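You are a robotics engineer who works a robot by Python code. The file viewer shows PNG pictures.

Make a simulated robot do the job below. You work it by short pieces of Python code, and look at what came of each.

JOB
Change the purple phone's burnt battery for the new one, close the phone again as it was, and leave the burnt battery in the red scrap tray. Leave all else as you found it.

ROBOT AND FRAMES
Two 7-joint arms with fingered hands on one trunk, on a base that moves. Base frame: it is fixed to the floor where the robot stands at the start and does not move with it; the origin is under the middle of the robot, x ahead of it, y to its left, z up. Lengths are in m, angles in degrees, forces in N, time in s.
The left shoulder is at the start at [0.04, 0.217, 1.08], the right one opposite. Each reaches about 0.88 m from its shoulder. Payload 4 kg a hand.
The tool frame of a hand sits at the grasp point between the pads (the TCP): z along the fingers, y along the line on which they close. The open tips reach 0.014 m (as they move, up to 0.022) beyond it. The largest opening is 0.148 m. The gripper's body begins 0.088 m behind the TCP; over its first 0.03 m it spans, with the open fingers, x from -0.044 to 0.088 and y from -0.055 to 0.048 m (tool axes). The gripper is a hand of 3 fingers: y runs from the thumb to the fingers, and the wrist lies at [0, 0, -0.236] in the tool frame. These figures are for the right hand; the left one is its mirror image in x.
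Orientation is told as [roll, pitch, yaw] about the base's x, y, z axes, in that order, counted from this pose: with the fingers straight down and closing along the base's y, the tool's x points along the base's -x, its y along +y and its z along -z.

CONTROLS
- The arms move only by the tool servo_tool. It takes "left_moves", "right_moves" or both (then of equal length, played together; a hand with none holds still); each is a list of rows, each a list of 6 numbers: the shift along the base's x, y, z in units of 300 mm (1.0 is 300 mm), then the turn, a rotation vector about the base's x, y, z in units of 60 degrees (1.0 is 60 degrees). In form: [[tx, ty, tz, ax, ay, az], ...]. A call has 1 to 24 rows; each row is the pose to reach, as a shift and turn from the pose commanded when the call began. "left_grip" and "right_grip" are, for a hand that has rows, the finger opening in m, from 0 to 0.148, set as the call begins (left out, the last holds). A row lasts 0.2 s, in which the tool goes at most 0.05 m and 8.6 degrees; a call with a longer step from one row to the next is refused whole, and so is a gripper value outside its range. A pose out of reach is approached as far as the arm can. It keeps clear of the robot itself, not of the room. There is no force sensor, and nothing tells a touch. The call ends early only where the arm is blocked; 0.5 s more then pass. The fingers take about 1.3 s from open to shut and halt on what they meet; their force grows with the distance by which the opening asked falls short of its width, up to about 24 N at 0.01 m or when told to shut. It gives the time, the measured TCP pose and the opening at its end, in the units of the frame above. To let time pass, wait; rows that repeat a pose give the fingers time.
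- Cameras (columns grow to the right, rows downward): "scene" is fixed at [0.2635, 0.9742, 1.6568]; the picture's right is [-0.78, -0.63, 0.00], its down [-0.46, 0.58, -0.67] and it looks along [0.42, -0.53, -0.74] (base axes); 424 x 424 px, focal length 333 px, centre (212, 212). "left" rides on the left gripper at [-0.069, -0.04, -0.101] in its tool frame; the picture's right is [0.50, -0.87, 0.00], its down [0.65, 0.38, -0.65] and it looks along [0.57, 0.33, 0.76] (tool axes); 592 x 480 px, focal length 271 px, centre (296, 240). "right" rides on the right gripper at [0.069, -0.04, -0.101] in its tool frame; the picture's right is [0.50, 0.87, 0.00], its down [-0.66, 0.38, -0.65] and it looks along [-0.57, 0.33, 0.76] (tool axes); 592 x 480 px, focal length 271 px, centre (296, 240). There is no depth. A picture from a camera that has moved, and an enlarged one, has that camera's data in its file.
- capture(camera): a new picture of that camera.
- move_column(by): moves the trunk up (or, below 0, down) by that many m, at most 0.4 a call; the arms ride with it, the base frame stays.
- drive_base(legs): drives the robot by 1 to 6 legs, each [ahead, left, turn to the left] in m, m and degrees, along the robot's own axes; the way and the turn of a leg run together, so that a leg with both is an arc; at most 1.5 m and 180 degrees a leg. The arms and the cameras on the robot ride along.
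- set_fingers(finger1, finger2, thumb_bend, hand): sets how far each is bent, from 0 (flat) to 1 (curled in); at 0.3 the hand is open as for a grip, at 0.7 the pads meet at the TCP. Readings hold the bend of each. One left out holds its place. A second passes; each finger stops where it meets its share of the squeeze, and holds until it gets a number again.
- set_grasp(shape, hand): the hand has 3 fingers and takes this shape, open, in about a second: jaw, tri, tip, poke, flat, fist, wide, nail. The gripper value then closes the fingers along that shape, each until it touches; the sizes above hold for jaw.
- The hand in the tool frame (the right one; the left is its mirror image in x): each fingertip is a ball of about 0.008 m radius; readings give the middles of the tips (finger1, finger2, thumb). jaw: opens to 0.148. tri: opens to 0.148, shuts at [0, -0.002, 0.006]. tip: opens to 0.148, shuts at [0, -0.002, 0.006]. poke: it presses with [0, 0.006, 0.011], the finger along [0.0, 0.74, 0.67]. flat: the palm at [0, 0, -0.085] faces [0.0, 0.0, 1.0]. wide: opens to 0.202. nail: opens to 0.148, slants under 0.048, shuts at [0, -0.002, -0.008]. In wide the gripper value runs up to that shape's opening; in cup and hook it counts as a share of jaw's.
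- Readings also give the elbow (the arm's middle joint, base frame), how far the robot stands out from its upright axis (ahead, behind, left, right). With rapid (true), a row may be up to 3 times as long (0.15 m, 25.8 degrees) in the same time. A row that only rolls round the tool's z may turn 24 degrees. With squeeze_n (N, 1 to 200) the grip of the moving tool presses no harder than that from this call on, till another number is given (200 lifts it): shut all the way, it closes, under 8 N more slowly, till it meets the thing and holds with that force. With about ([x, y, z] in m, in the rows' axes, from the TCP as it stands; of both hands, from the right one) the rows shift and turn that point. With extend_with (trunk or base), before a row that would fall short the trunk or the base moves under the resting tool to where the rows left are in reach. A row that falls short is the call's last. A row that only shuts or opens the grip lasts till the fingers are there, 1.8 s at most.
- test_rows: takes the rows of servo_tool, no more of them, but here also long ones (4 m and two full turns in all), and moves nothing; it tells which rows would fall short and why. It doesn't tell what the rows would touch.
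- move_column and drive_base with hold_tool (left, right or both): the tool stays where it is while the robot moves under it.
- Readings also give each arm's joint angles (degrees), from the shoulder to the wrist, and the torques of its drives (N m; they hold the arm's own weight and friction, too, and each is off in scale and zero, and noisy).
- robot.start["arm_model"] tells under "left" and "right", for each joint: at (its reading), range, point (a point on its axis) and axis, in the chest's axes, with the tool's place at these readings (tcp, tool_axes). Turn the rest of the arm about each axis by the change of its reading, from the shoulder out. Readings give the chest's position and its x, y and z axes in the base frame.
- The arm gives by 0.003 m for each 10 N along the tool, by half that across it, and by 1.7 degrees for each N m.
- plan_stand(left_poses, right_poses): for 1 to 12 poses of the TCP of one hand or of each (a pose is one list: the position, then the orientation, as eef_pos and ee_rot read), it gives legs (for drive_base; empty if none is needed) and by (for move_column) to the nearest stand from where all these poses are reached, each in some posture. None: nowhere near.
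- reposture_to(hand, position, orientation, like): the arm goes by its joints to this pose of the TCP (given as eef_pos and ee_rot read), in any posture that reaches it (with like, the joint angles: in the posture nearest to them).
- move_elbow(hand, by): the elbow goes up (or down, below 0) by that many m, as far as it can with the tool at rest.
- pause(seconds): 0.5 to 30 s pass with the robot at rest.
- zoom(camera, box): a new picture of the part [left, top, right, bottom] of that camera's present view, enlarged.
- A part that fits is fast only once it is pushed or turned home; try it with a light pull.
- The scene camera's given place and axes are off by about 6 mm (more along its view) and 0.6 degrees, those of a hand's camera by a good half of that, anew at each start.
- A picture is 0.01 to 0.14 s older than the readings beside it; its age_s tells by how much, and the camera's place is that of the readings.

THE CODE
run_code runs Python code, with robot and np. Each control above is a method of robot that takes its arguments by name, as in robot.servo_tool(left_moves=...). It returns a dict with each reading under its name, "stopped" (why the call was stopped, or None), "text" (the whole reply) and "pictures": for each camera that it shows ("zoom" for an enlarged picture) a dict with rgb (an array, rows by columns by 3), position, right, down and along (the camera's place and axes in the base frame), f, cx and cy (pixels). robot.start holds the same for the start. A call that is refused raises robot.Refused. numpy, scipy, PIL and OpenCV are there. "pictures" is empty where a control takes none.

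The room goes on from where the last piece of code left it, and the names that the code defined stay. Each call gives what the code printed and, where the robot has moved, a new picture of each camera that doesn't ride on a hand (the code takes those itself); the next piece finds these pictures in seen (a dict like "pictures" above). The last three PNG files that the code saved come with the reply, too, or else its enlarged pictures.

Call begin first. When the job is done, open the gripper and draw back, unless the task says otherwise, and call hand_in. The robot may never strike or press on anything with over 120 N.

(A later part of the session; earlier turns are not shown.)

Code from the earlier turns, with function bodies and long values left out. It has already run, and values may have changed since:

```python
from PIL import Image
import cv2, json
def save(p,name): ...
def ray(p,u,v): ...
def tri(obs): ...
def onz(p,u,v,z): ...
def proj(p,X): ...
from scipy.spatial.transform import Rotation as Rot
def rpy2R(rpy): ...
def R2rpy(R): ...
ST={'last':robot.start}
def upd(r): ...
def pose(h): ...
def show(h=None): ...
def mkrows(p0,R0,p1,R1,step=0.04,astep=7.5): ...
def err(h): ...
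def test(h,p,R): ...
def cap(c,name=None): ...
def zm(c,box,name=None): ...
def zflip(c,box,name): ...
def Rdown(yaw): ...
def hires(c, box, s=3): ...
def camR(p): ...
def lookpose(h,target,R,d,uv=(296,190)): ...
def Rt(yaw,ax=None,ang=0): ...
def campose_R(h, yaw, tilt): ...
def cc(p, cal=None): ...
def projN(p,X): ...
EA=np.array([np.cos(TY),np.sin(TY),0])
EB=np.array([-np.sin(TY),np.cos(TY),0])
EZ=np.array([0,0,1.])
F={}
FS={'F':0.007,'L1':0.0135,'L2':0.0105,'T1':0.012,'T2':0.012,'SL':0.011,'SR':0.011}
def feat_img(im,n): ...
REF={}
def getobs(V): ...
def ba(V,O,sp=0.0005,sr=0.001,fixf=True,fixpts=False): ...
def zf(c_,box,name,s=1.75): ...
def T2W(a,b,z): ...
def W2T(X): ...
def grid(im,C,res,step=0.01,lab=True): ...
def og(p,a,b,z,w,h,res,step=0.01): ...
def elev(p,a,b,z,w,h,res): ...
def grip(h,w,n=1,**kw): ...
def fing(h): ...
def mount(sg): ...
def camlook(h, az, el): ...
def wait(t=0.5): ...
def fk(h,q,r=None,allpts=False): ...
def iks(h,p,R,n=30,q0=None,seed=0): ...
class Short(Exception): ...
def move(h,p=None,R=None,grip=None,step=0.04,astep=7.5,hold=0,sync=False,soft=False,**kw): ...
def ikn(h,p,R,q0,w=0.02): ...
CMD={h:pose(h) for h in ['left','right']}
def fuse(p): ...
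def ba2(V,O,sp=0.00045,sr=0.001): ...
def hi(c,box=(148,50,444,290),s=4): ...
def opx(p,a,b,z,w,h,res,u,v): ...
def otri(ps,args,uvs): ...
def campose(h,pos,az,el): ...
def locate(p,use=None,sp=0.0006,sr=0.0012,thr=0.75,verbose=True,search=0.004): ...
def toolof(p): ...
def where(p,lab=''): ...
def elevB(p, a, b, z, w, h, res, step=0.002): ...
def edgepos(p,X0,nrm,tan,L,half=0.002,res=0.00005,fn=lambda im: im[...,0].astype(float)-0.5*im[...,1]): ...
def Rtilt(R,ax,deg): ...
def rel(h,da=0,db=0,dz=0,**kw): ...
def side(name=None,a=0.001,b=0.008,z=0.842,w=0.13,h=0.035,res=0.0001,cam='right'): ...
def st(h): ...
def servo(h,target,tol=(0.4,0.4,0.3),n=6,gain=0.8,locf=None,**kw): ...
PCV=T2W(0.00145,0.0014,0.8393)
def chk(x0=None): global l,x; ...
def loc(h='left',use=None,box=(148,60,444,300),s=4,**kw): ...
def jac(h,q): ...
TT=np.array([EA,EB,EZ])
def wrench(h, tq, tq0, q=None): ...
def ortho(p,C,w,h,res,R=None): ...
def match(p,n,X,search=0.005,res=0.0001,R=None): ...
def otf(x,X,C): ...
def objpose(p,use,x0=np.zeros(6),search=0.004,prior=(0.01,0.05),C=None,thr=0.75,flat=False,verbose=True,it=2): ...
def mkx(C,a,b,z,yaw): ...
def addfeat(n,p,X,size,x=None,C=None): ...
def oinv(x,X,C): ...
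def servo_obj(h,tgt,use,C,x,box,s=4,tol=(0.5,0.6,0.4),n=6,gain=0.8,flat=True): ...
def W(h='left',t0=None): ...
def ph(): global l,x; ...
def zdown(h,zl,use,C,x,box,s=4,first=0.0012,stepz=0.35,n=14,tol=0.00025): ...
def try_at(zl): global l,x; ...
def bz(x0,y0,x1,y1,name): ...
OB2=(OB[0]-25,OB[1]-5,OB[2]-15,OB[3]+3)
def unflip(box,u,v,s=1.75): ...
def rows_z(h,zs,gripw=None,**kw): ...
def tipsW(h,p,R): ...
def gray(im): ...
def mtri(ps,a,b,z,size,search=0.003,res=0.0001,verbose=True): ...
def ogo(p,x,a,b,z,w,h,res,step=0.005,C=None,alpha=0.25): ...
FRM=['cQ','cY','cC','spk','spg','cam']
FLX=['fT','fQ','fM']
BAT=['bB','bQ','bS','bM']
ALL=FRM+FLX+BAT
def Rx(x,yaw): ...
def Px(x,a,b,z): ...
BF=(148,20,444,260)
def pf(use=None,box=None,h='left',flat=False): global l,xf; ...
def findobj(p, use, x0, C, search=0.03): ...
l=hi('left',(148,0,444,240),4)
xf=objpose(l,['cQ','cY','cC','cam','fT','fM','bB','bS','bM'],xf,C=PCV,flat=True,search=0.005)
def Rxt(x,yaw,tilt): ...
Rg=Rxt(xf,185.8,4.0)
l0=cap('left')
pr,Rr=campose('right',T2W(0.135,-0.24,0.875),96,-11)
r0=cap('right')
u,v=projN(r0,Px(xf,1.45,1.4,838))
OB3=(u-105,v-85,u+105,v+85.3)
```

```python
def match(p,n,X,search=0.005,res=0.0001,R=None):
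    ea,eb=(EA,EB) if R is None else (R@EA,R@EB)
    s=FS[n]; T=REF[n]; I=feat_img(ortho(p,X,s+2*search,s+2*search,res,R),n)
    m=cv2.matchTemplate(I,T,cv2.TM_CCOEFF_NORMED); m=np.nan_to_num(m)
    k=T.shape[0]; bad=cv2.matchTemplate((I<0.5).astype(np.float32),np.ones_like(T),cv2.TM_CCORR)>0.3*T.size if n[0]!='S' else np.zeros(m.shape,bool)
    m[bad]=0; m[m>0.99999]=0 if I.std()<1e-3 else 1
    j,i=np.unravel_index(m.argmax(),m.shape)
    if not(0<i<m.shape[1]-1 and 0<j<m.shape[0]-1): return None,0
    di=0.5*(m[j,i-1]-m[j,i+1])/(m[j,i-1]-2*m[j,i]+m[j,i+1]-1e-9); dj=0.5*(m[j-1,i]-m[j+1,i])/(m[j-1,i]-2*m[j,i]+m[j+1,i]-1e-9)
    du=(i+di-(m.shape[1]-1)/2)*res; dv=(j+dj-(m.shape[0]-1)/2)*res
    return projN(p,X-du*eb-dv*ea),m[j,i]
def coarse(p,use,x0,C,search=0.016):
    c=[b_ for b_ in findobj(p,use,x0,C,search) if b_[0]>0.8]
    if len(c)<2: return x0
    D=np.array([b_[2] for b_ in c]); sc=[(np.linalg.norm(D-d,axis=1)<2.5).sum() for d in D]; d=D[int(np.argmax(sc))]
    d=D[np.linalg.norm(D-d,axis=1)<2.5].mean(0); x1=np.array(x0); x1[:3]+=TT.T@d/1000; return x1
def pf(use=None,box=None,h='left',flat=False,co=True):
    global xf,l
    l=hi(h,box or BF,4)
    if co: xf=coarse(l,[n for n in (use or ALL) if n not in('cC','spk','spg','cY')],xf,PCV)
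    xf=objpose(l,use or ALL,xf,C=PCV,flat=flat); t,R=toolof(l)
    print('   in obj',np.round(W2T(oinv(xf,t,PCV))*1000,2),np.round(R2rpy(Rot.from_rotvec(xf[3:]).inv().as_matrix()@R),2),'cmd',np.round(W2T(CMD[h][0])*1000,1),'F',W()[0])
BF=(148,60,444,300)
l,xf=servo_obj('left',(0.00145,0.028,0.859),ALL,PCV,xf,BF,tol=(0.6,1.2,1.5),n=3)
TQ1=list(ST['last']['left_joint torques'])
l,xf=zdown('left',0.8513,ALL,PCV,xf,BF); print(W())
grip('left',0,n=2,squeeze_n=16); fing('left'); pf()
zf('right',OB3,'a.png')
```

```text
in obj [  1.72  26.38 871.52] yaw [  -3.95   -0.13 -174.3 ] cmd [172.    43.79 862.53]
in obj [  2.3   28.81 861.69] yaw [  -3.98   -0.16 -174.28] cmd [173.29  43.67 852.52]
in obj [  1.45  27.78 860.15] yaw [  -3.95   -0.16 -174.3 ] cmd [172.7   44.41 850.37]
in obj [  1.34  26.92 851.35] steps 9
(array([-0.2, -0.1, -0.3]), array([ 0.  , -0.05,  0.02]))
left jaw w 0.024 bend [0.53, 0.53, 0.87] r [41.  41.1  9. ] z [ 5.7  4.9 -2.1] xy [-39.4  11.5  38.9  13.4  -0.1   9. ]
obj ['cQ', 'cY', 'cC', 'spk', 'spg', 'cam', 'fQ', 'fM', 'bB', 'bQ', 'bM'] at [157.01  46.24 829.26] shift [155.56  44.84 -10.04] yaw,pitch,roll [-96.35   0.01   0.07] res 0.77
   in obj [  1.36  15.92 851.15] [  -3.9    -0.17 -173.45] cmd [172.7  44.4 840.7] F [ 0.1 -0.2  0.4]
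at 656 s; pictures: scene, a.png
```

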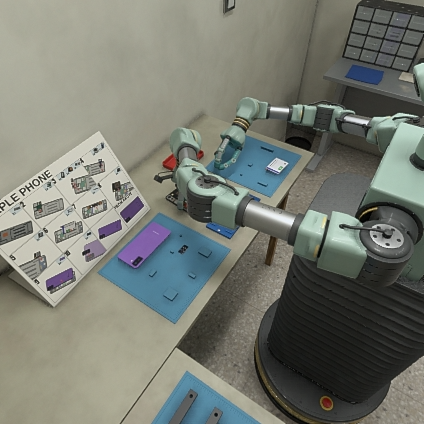

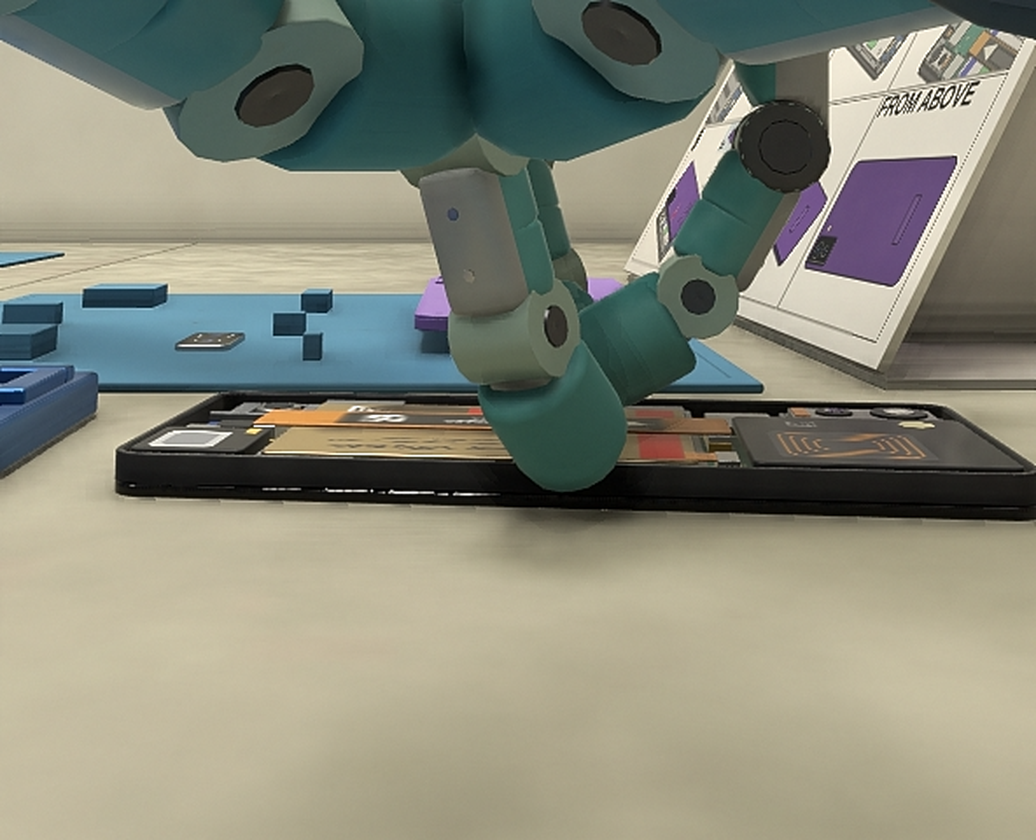

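```python
rel('left',0,0,4,step=0.002); xf[2]+=0.003; pf(); fing('left')
wait(2.0); pf(); fing('left')
zf('right',OB3,'a.png')
```

```text
obj ['cQ', 'cY', 'cC', 'spk', 'spg', 'cam', 'fQ', 'fM', 'bB', 'bQ', 'bM'] at [156.95  46.33 831.76] shift [155.5   44.93  -7.54] yaw,pitch,roll [-96.17  -0.11   1.79] res 0.97
   in obj [  1.47  16.12 850.71] [  -2.22   -0.19 -173.59] cmd [172.7  44.4 844.7] F [ 0.3 -0.8  2.3]
left jaw w 0.024 bend [0.53, 0.53, 0.89] r [40.9 41.   7.4] z [ 4.5  5.1 -1.7] xy [-39.2  11.8  39.2  12.1  -0.4   7.4]
obj ['cQ', 'cY', 'cC', 'spk', 'spg', 'cam', 'fQ', 'fM', 'bB', 'bQ', 'bM'] at [156.91  45.88 831.95] shift [155.46  44.48  -7.35] yaw,pitch,roll [-96.17  -0.12   1.78] res 0.93
   in obj [  1.47  16.11 850.71] [  -2.23   -0.19 -173.6 ] cmd [172.7  44.4 844.7] F [-0.  -0.3  1.3]
left jaw w 0.024 bend [0.53, 0.53, 0.87] r [40.9 41.   7.5] z [ 4.5  5.1 -2.4] xy [-39.2  11.8  39.2  12.1  -0.2   7.5]
at 668 s; pictures: scene, a.png
```

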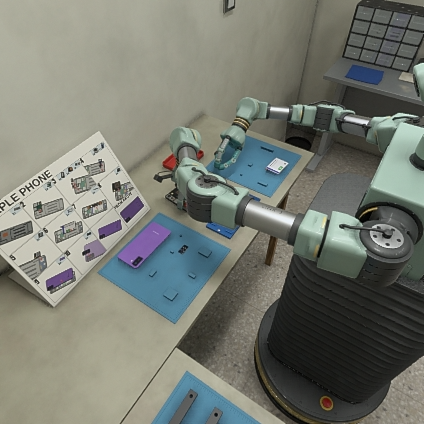

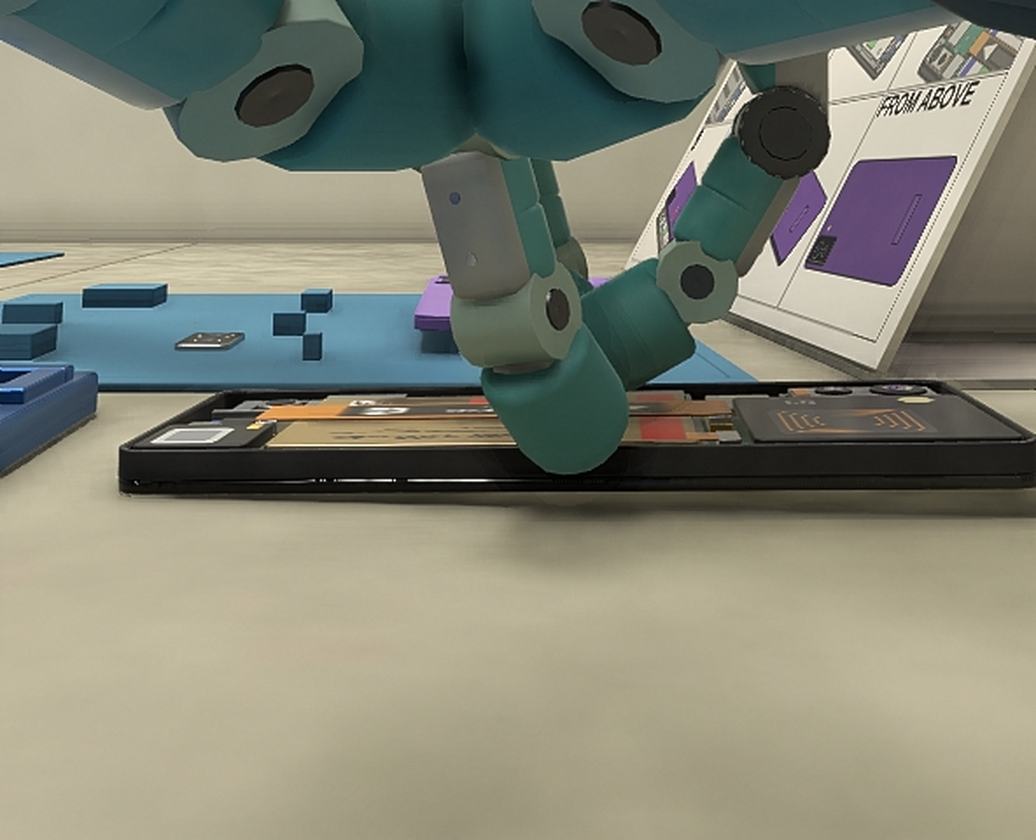

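```python
rel('left',0,0,4,step=0.002); xf[2]+=0.004; pf(co=False); fing('left')
zf('right',OB3,'a.png')
```

```text
obj ['cQ', 'cY', 'cC', 'spk', 'spg', 'cam', 'fQ', 'fM', 'bB', 'bQ', 'bM'] at [157.21  45.68 836.76] shift [155.76  44.28  -2.54] yaw,pitch,roll [-96.19  -0.09   1.7 ] res 0.96
   in obj [  1.47  16.1  850.72] [  -2.26   -0.19 -173.6 ] cmd [172.7  44.4 848.7] F [-1.  -0.   2.4]
left jaw w 0.024 bend [0.53, 0.53, 0.89] r [40.9 41.   7. ] z [ 4.5  5.1 -1.6] xy [-39.2  11.8  39.2  12.1  -0.3   7. ]
at 673 s; pictures: scene, a.png
```

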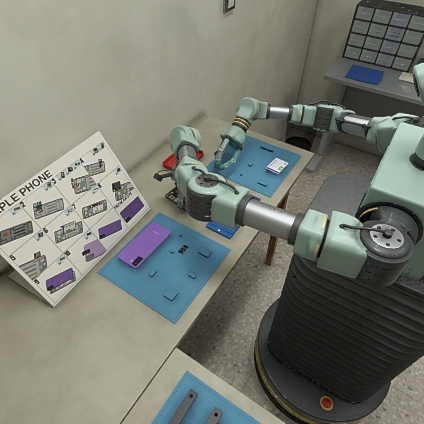

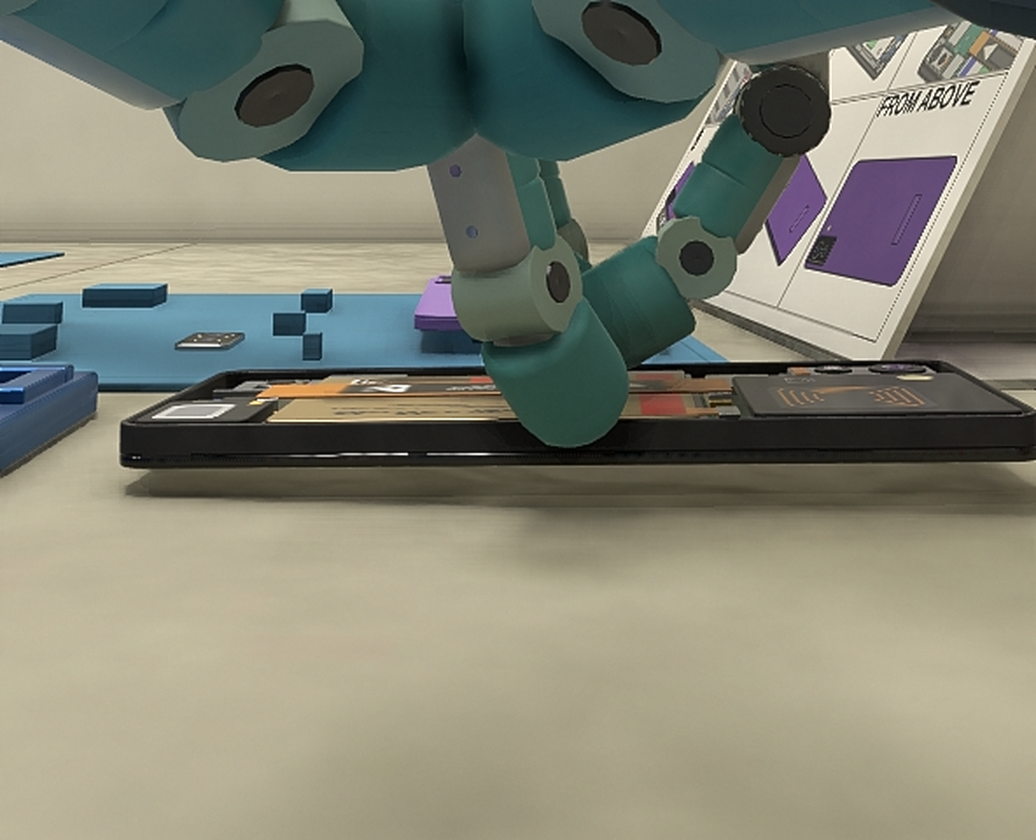

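```python
t,R=toolof(l); tin=oinv(xf,t,PCV); Rin=Rot.from_rotvec(xf[3:]).inv().as_matrix()@R
rel('left',0,0,10.5,step=0.004)
move('left',tin+EZ*0.008,Rin,step=0.012,astep=5.0)
xf=np.array([0,0,0.007,0,0,0.]); fing('left')
pr,Rr=campose('right',T2W(0.0,-0.27,0.872),96,-11); move('right',pr,Rr)
l=hi('left',(148,60,592,300),4); xf=objpose(l,ALL,xf,C=PCV)
uv,s=match(l,'SL',F['SL']); print('SL',s,np.round(W2T(onz(cc(l),*uv,F['SL'][2]))*1000,2) if uv is not None else None)
r0=cap('right'); u,v=projN(r0,T2W(0.0015,-0.05,0.838)); OB4=(u-75,v-61,u+75,v+60.6); zf('right',OB4,'a.png')
Image.fromarray(l['rgb']).save('l.png')
```

```text
left jaw w 0.024 bend [0.53, 0.53, 0.86] r [40.9 41.   7.7] z [ 4.5  5.1 -2.5] xy [-39.2  11.8  39.2  12.1  -0.6   7.7]
obj ['cQ', 'cY', 'cC', 'spk', 'spg', 'cam', 'fQ', 'fM', 'bB', 'bQ', 'bM'] at [  0.6    0.76 846.6 ] shift [-0.85 -0.64  7.3 ] yaw,pitch,roll [ 0.09  0.16 -0.03] res 0.89
SL 0.97722584 [  0.99  98.15 831.58]
at 687 s; pictures: scene, a.png, l.png
```

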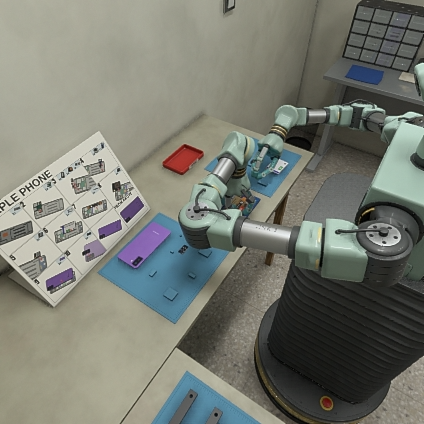

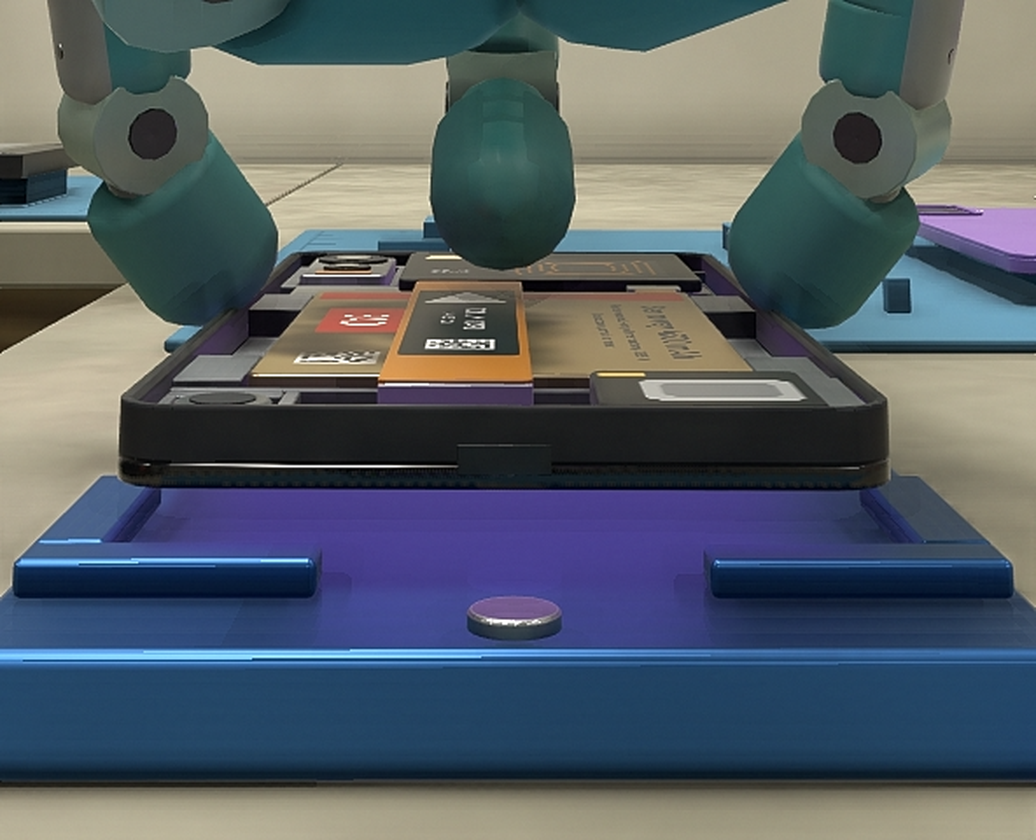

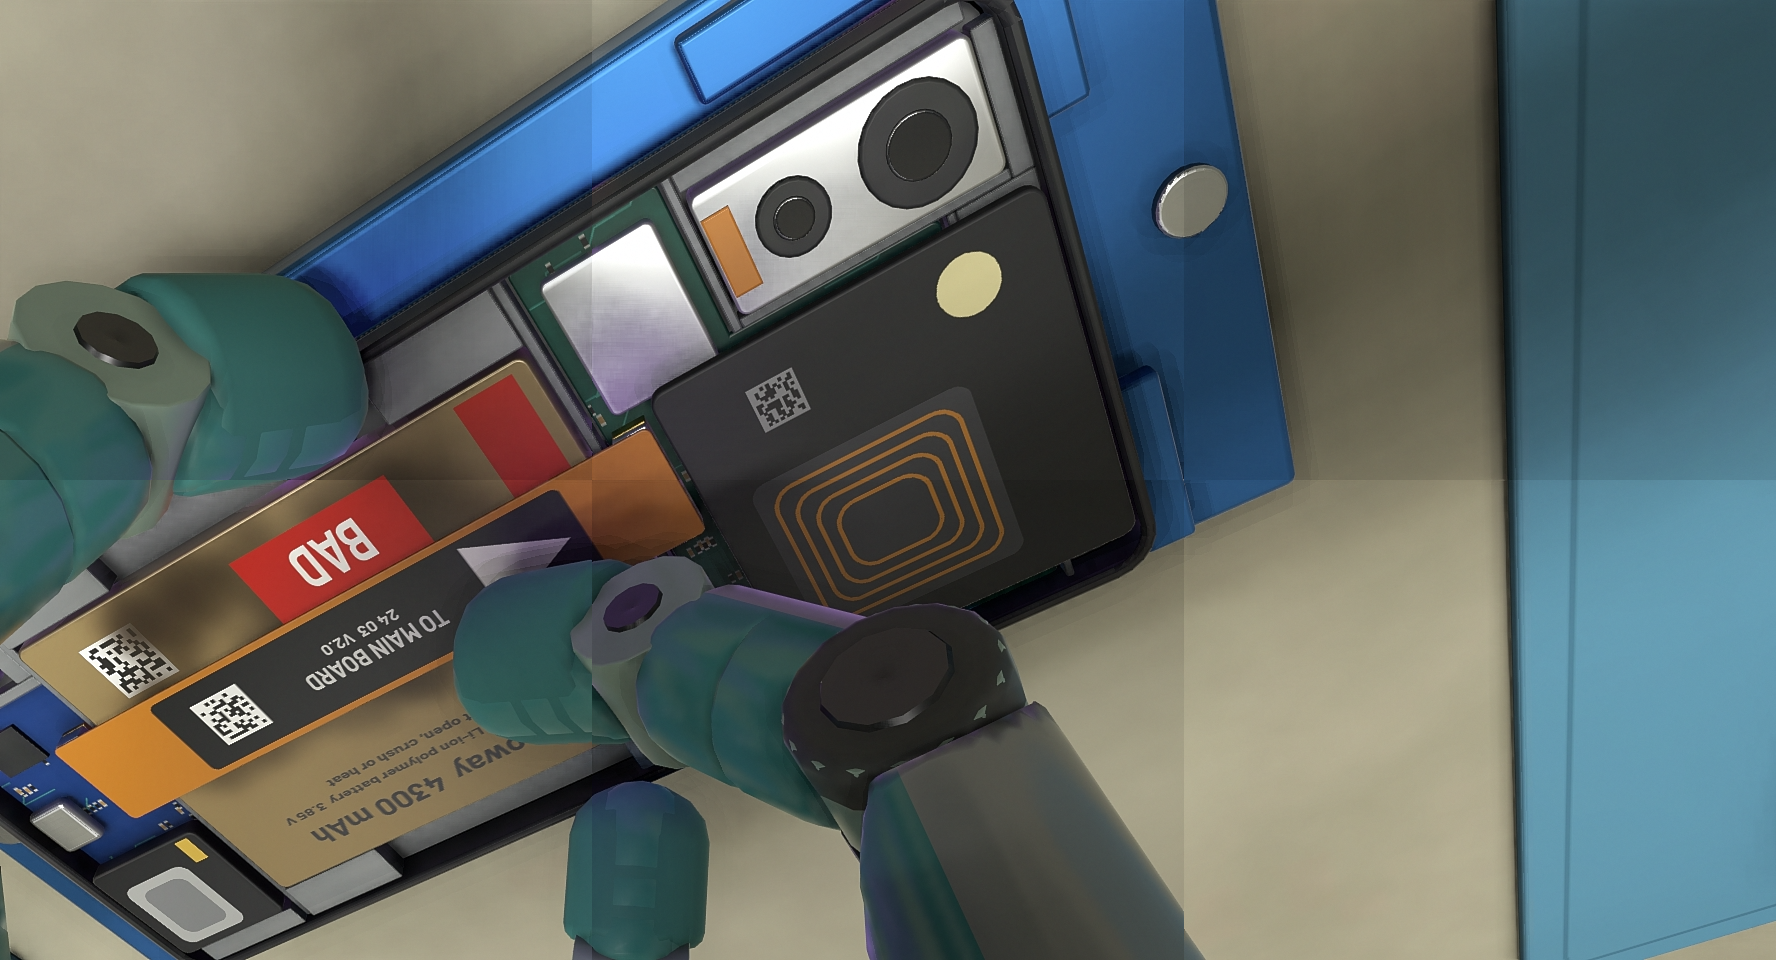

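```python
def fchk():
    global xf,l
    l=hi('left',(148,60,592,300),4); xf=objpose(l,ALL,xf,C=PCV)
    uv,s=match(l,'SL',F['SL']); d=(W2T(onz(cc(l),*uv,F['SL'][2]))-W2T(F['SL']))*1000
    print('rel to screw',np.round(TT@xf[:3]*1000-d,2),'F',W()[0])
rel('left',0.7,0.4,-3.3,step=0.002); wait(); xf[2]-=0.0033; fchk(); zf('right',OB4,'a.png')
```

```text
obj ['cQ', 'cY', 'cC', 'spk', 'spg', 'cam', 'fQ', 'fM', 'bB', 'bQ', 'bM'] at [  1.09   1.71 843.94] shift [-0.36  0.31  4.64] yaw,pitch,roll [ 0.1   0.06 -0.01] res 0.88
rel to screw [-0.37  0.37  4.64] F [-3.6  0.1  0.2]
at 695 s; pictures: scene, a.png
```

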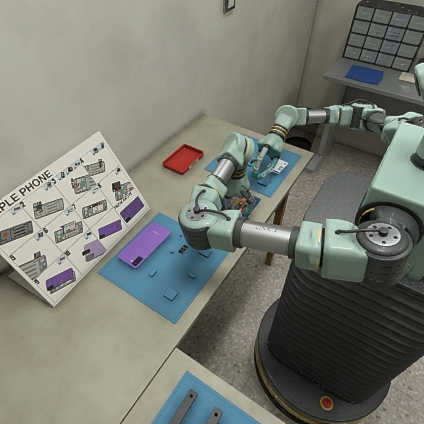

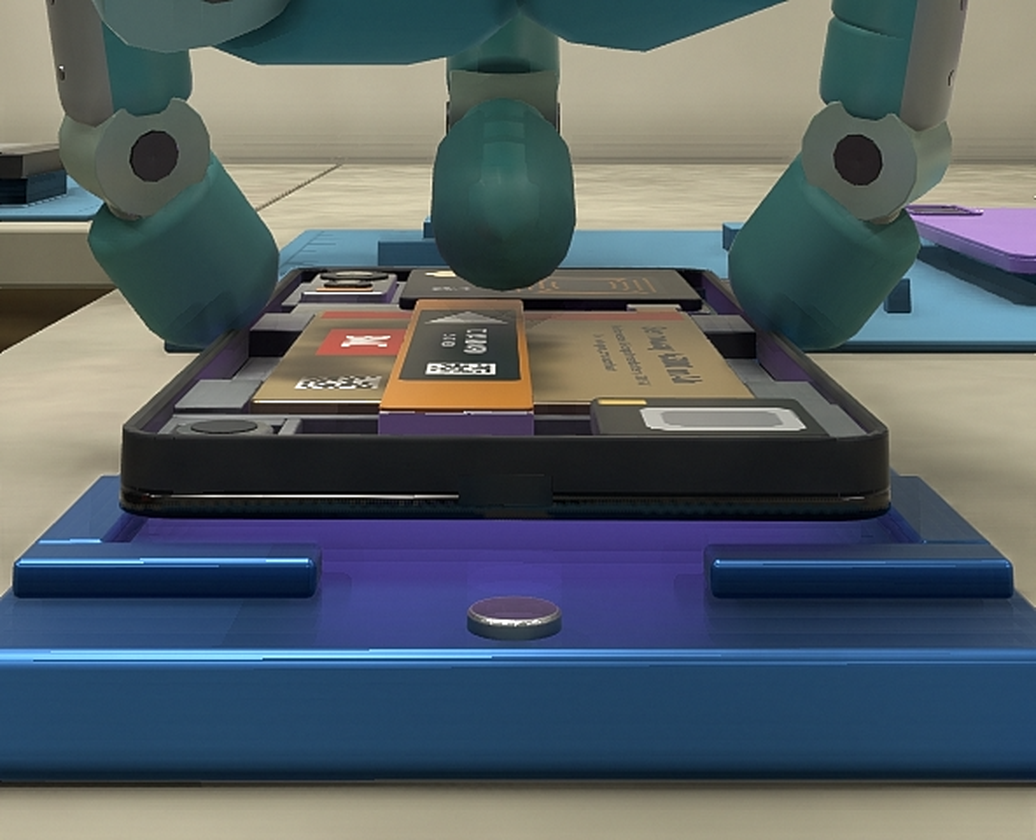

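```python
rel('left',0.7,-0.2,-0.8,step=0.002); wait(); fchk(); zf('right',OB4,'a.png')
```

```text
obj ['cQ', 'cY', 'cC', 'spk', 'spg', 'cam', 'fQ', 'fM', 'bB', 'bQ', 'bM'] at [  0.68   1.84 843.2 ] shift [-0.77  0.44  3.9 ] yaw,pitch,roll [ 0.04  0.1  -0.01] res 0.87
rel to screw [0.1  0.32 3.9 ] F [-3.9 -0.3  0.2]
at 702 s; pictures: scene, a.png
```

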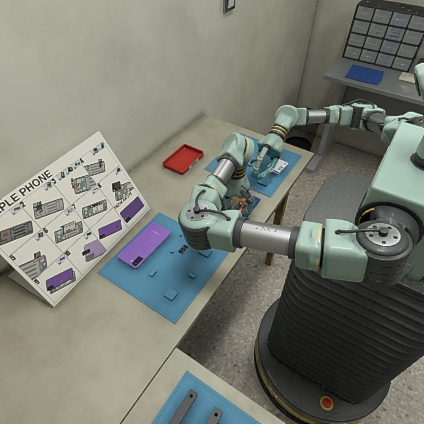

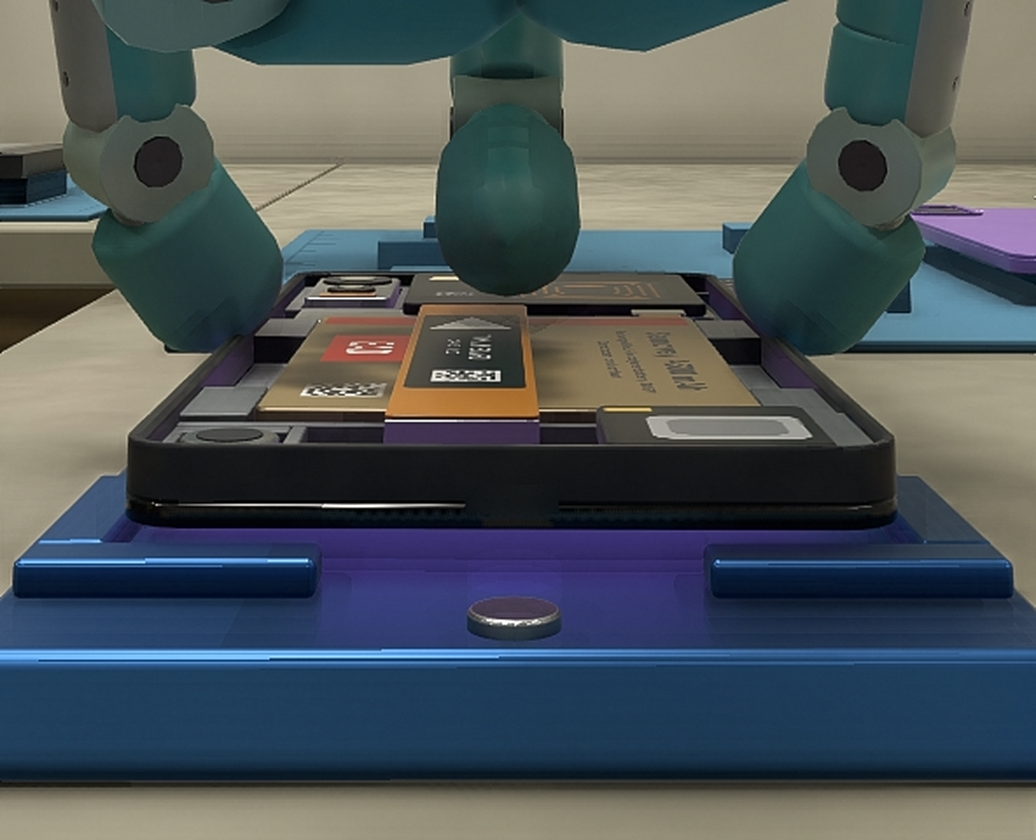

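```python
rel('left',0.0,-0.1,-4.0,step=0.001); wait(); xf[2]-=0.0037; fchk(); zf('right',OB4,'a.png')
```

```text
obj ['cQ', 'cY', 'cC', 'spk', 'spg', 'cam', 'fQ', 'fM', 'bB', 'bQ', 'bM'] at [  1.58   1.31 839.19] shift [ 0.13 -0.09 -0.11] yaw,pitch,roll [ 0.01  0.06 -0.01] res 0.91
rel to screw [-0.37 -0.04 -0.11] F [-4.4  0.8 -0.7]
at 710 s; pictures: scene, a.png
```

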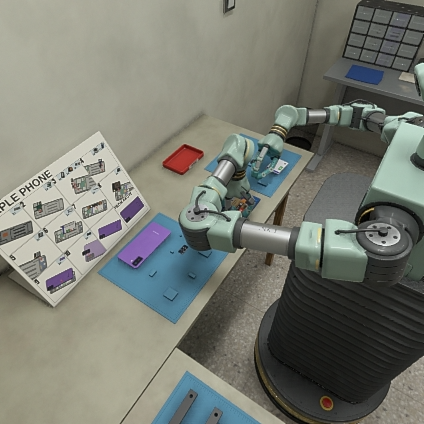

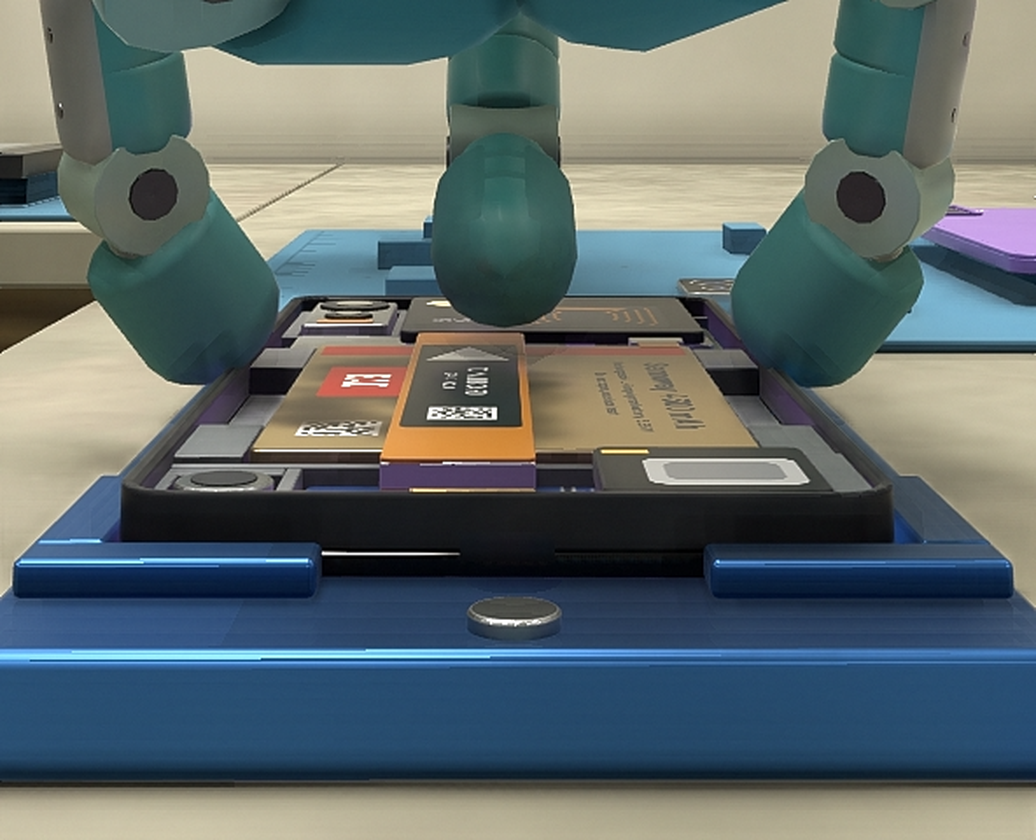

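```python
rel('left',0,0,-0.6,step=0.001)
rows_z('left',[0.2,0.4,1.0,2.5,5,9,15,22],0.098); wait(); fchk(); zf('right',OB4,'a.png')
```

```text
obj ['cQ', 'cY', 'cC', 'spk', 'spg', 'cam', 'fT', 'fQ', 'fM', 'bB', 'bQ', 'bS', 'bM'] at [  1.04   1.06 839.08] shift [-0.41 -0.34 -0.22] yaw,pitch,roll [ 0.09 -0.03  0.02] res 0.67
rel to screw [-0.22  0.47 -0.22] F [-3.9 -0.1 -1.6]
at 716 s; pictures: scene, a.png
```

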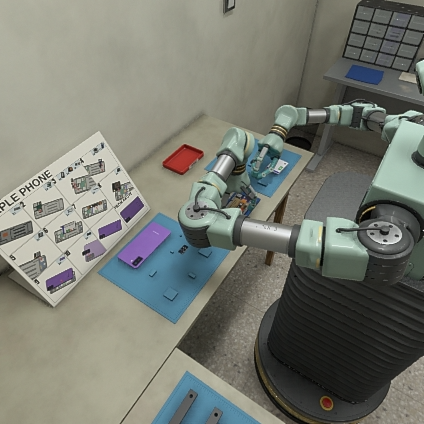

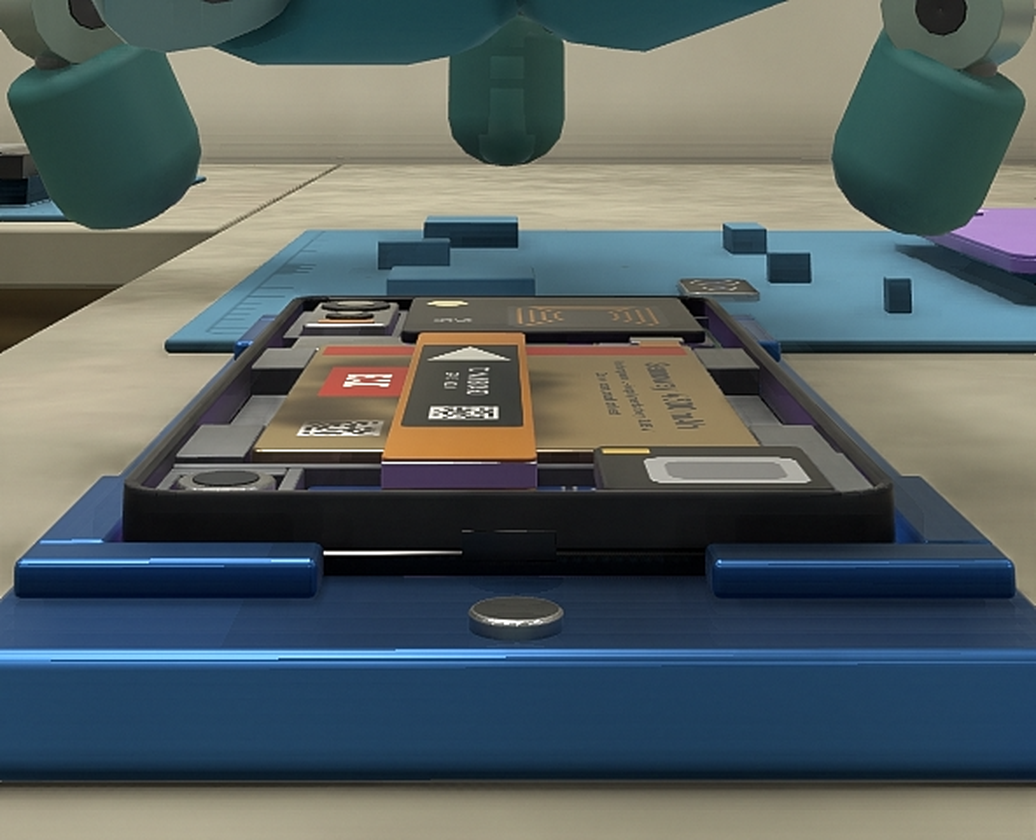

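```python
rel('left',0,0,10)
upd(robot.set_grasp(shape='nail',hand='left'))
move('left',T2W(-0.0062,-0.0145,0.862),Rdown(95.9),grip=0.028); wait(); fing('left')
l0=cap('left'); Image.fromarray(l0['rgb']).resize((1184,960),Image.LANCZOS).save('l.png')
for n in ALL: print(n,np.round(projN(l0,otf(xf,F[n],PCV))),end=' ')
zf('right',OB4,'a.png')
```

```text
left nail w 0.0293 bend [0.68, 0.68, 0.56] r [21.6 22.2 22. ] z [-8.3 -8.1 -8. ] xy [-18.6  10.9  19.6  10.5  -0.7 -22. ]
cQ [213.  74.] cY [168.  14.] cC [247.  25.] spk [359. 231.] spg [379. 236.] cam [167.  77.] fT [270. 147.] fQ [316. 216.] fM [296. 185.] bB [271. 189.] bQ [301. 231.] bS [327. 137.] bM [358. 197.]
at 722 s; pictures: scene, l.png, a.png
```

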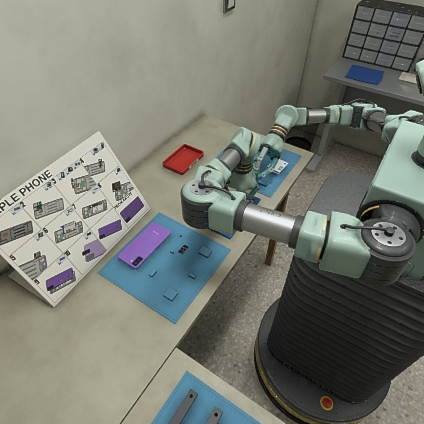

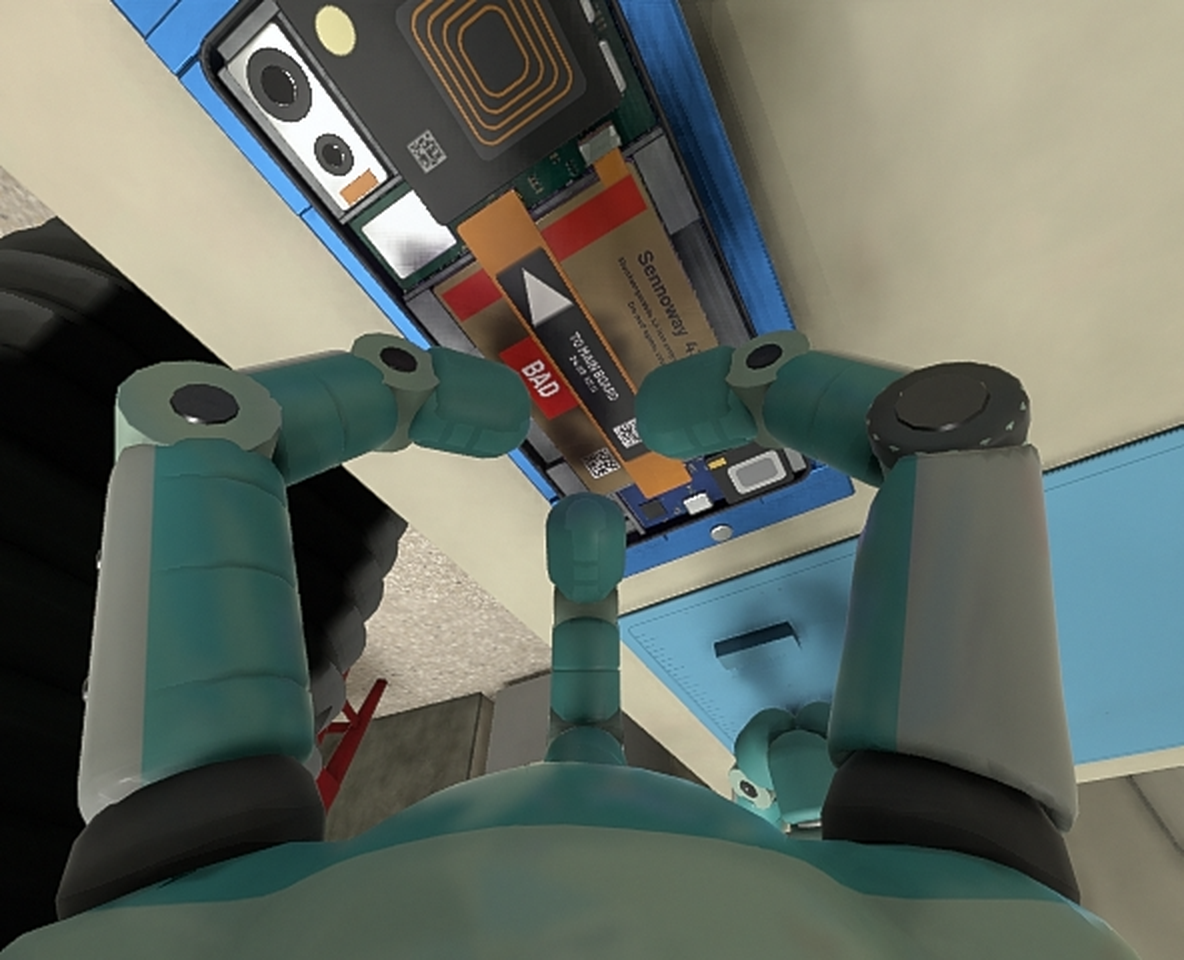

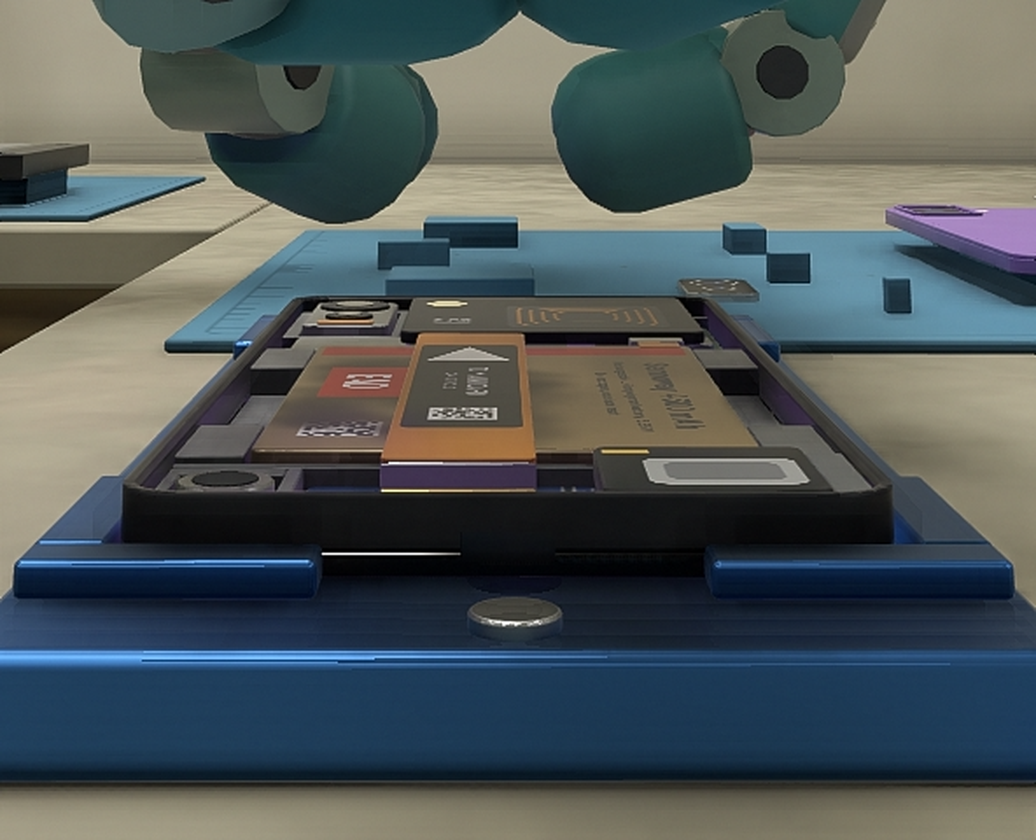

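```python
BF=(148,20,444,260)
l,xf=servo_obj('left',(-0.0062,-0.0145,0.843),ALL,PCV,xf,BF,tol=(0.6,1.0,1.2),n=4)
TQ1=list(ST['last']['left_joint torques'])
l,xf=zdown('left',0.8366,ALL,PCV,xf,BF); print(W())
for i in range(4):
    rel('left',0,0,-0.6); wait(); pf(flat=True,co=False); fing('left')
    if W()[0][2]<-2.0: break
u,v=projN(r0,T2W(-0.0035,-0.0145,0.838)); OB5=(u-42,v-40,u+42,v+28.1); zf('right',OB5,'a.png')
```

```text
in obj [ -6.61 -15.46 862.59] yaw [ 0.22 -0.1  95.67] cmd [ -6.2 -14.5 862. ]
in obj [ -6.39 -15.14 846.71] yaw [ 0.2 -0.1 95.7] cmd [ -5.87 -13.73 846.32]
in obj [ -5.54 -13.36 843.44] yaw [ 0.16 -0.09 95.7 ] cmd [ -5.87 -13.22 843.36]
in obj [ -6.08 -14.43 843.84] yaw [ 0.2  -0.09 95.7 ] cmd [ -6.4  -14.14 843.36]
in obj [ -6.78 -14.59 836.75] steps 5
(array([-0.7,  0. , -1.8]), array([-0.07, -0.03, -0.02]))
obj ['cQ', 'fT', 'fQ', 'fM', 'bB', 'bS', 'bM'] at [  0.8    0.86 839.27] shift [-0.65 -0.54 -0.03] yaw,pitch,roll [ 0.01 -0.   -0.  ] res 0.78
   in obj [ -6.53 -14.11 836.68] [ 0.17  0.   95.69] cmd [ -6.4 -14.1 835.1] F [-0.5  1.3 -4. ]
left nail w 0.0284 bend [0.68, 0.68, 0.56] r [21.6 22.4 22. ] z [-8.3 -7.5 -8. ] xy [-18.6  10.9  19.5  11.   -0.7 -22. ]
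at 733 s; pictures: scene, a.png
```

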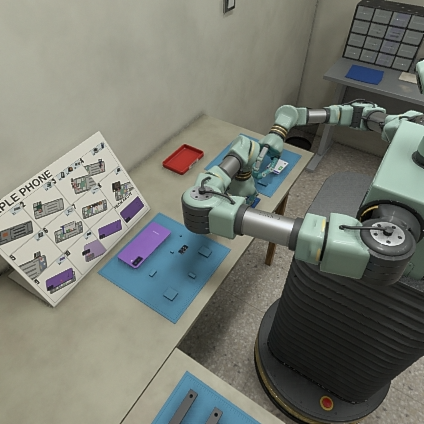

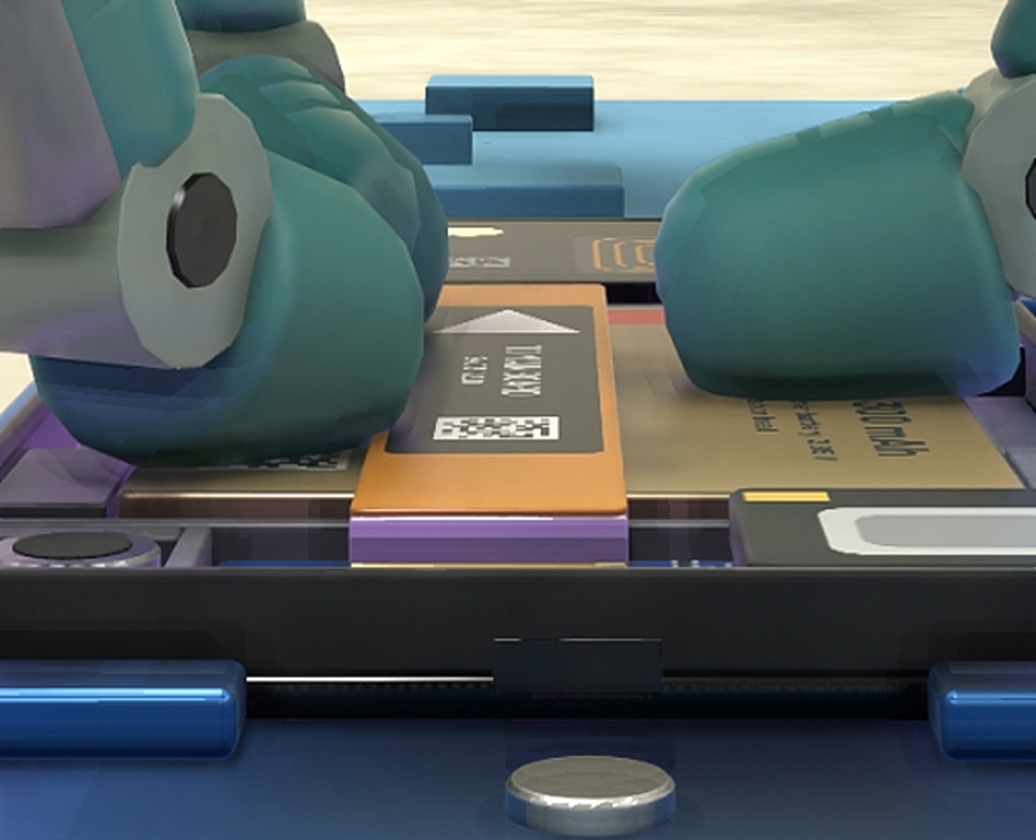

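```python
grip('left',0,n=2,squeeze_n=5); fing('left'); pf(use=FRM+BAT,flat=True,co=False)
xx=objpose(l,FLX,xf,C=PCV)
zf('right',OB5,'a.png')
```

```text
left nail w 0.0092 bend [0.74, 0.74, 0.57] r [ 8.5  8.4 18.9] z [-8.6 -8.1 -8. ] xy [ -7.5   4.1   7.2   4.4   0.2 -18.9]
obj ['cQ', 'bS'] at [  1.1    1.72 838.6 ] shift [-0.35  0.32 -0.7 ] yaw,pitch,roll [0.31 0.   0.  ] res 0.0
   in obj [ -7.93 -13.77 836.36] [ 0.33 -0.1  95.36] cmd [ -6.4 -14.1 835.1] F [ 1.4  0.6 -4.2]
obj ['fT', 'fQ'] at [  1.13   1.91 838.82] shift [-0.32  0.51 -0.48] yaw,pitch,roll [ 0.12  0.   -0.1 ] res 0.0
at 736 s; pictures: scene, a.png
```

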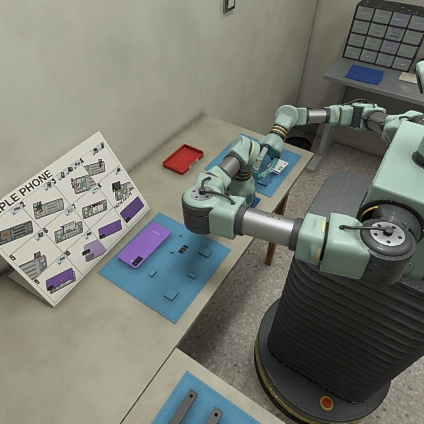

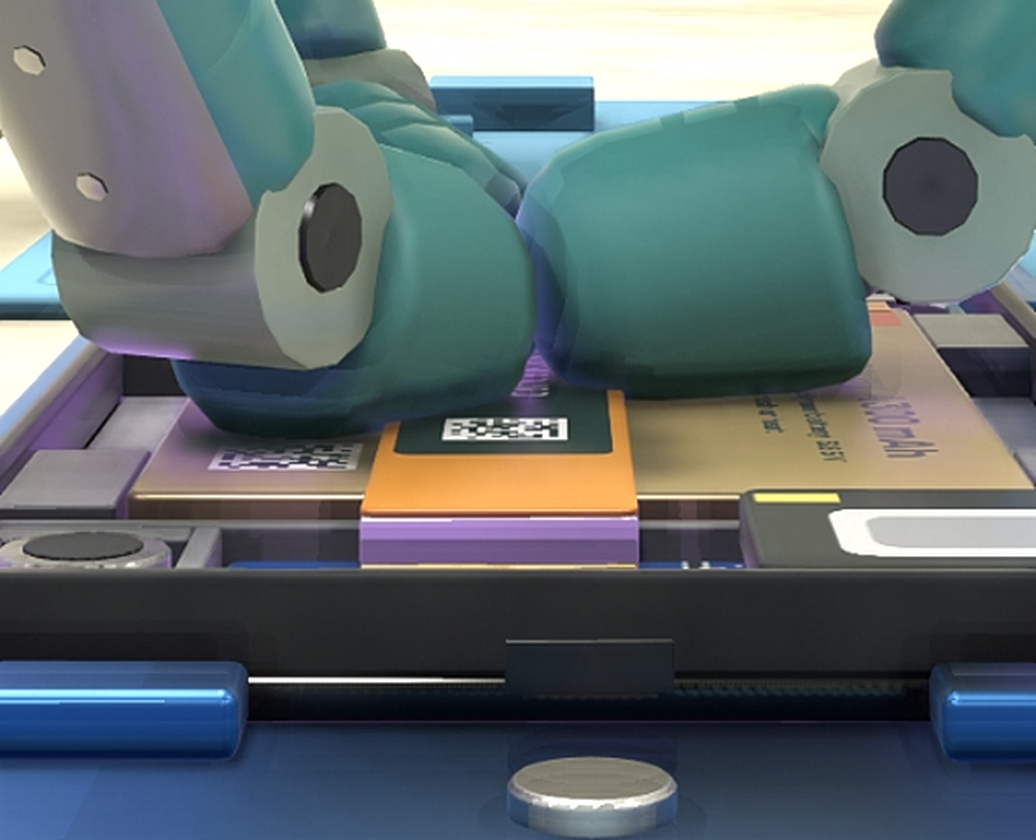

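```python
for i,dz in enumerate([2.0,1.2,1.2]):
    rel('left',0,0,dz,step=0.001); print(W()[0]); fing('left'); zf('right',OB5,'abc'[i]+'.png')
```

```text
[-0.2  0.4 -1.6]
left nail w 0.0002 bend [0.74, 0.74, 0.63] r [8.  6.4 9.6] z [-6.9 -6.6 -7.3] xy [-7.7  2.2  5.8  2.6  0.8 -9.6]
[-1.6  1.8 -0.1]
left nail w 0.0002 bend [0.74, 0.74, 0.63] r [8.  6.4 8.1] z [-6.9 -6.6 -8.4] xy [-7.7  2.2  5.8  2.6  0.1 -8.1]
[-1.2  0.2  2.1]
left nail w 0.0002 bend [0.74, 0.74, 0.63] r [8.  6.4 8.1] z [-6.9 -6.6 -8.4] xy [-7.7  2.2  5.8  2.6  0.1 -8.1]
at 739 s; pictures: scene, a.png, b.png, c.png
```

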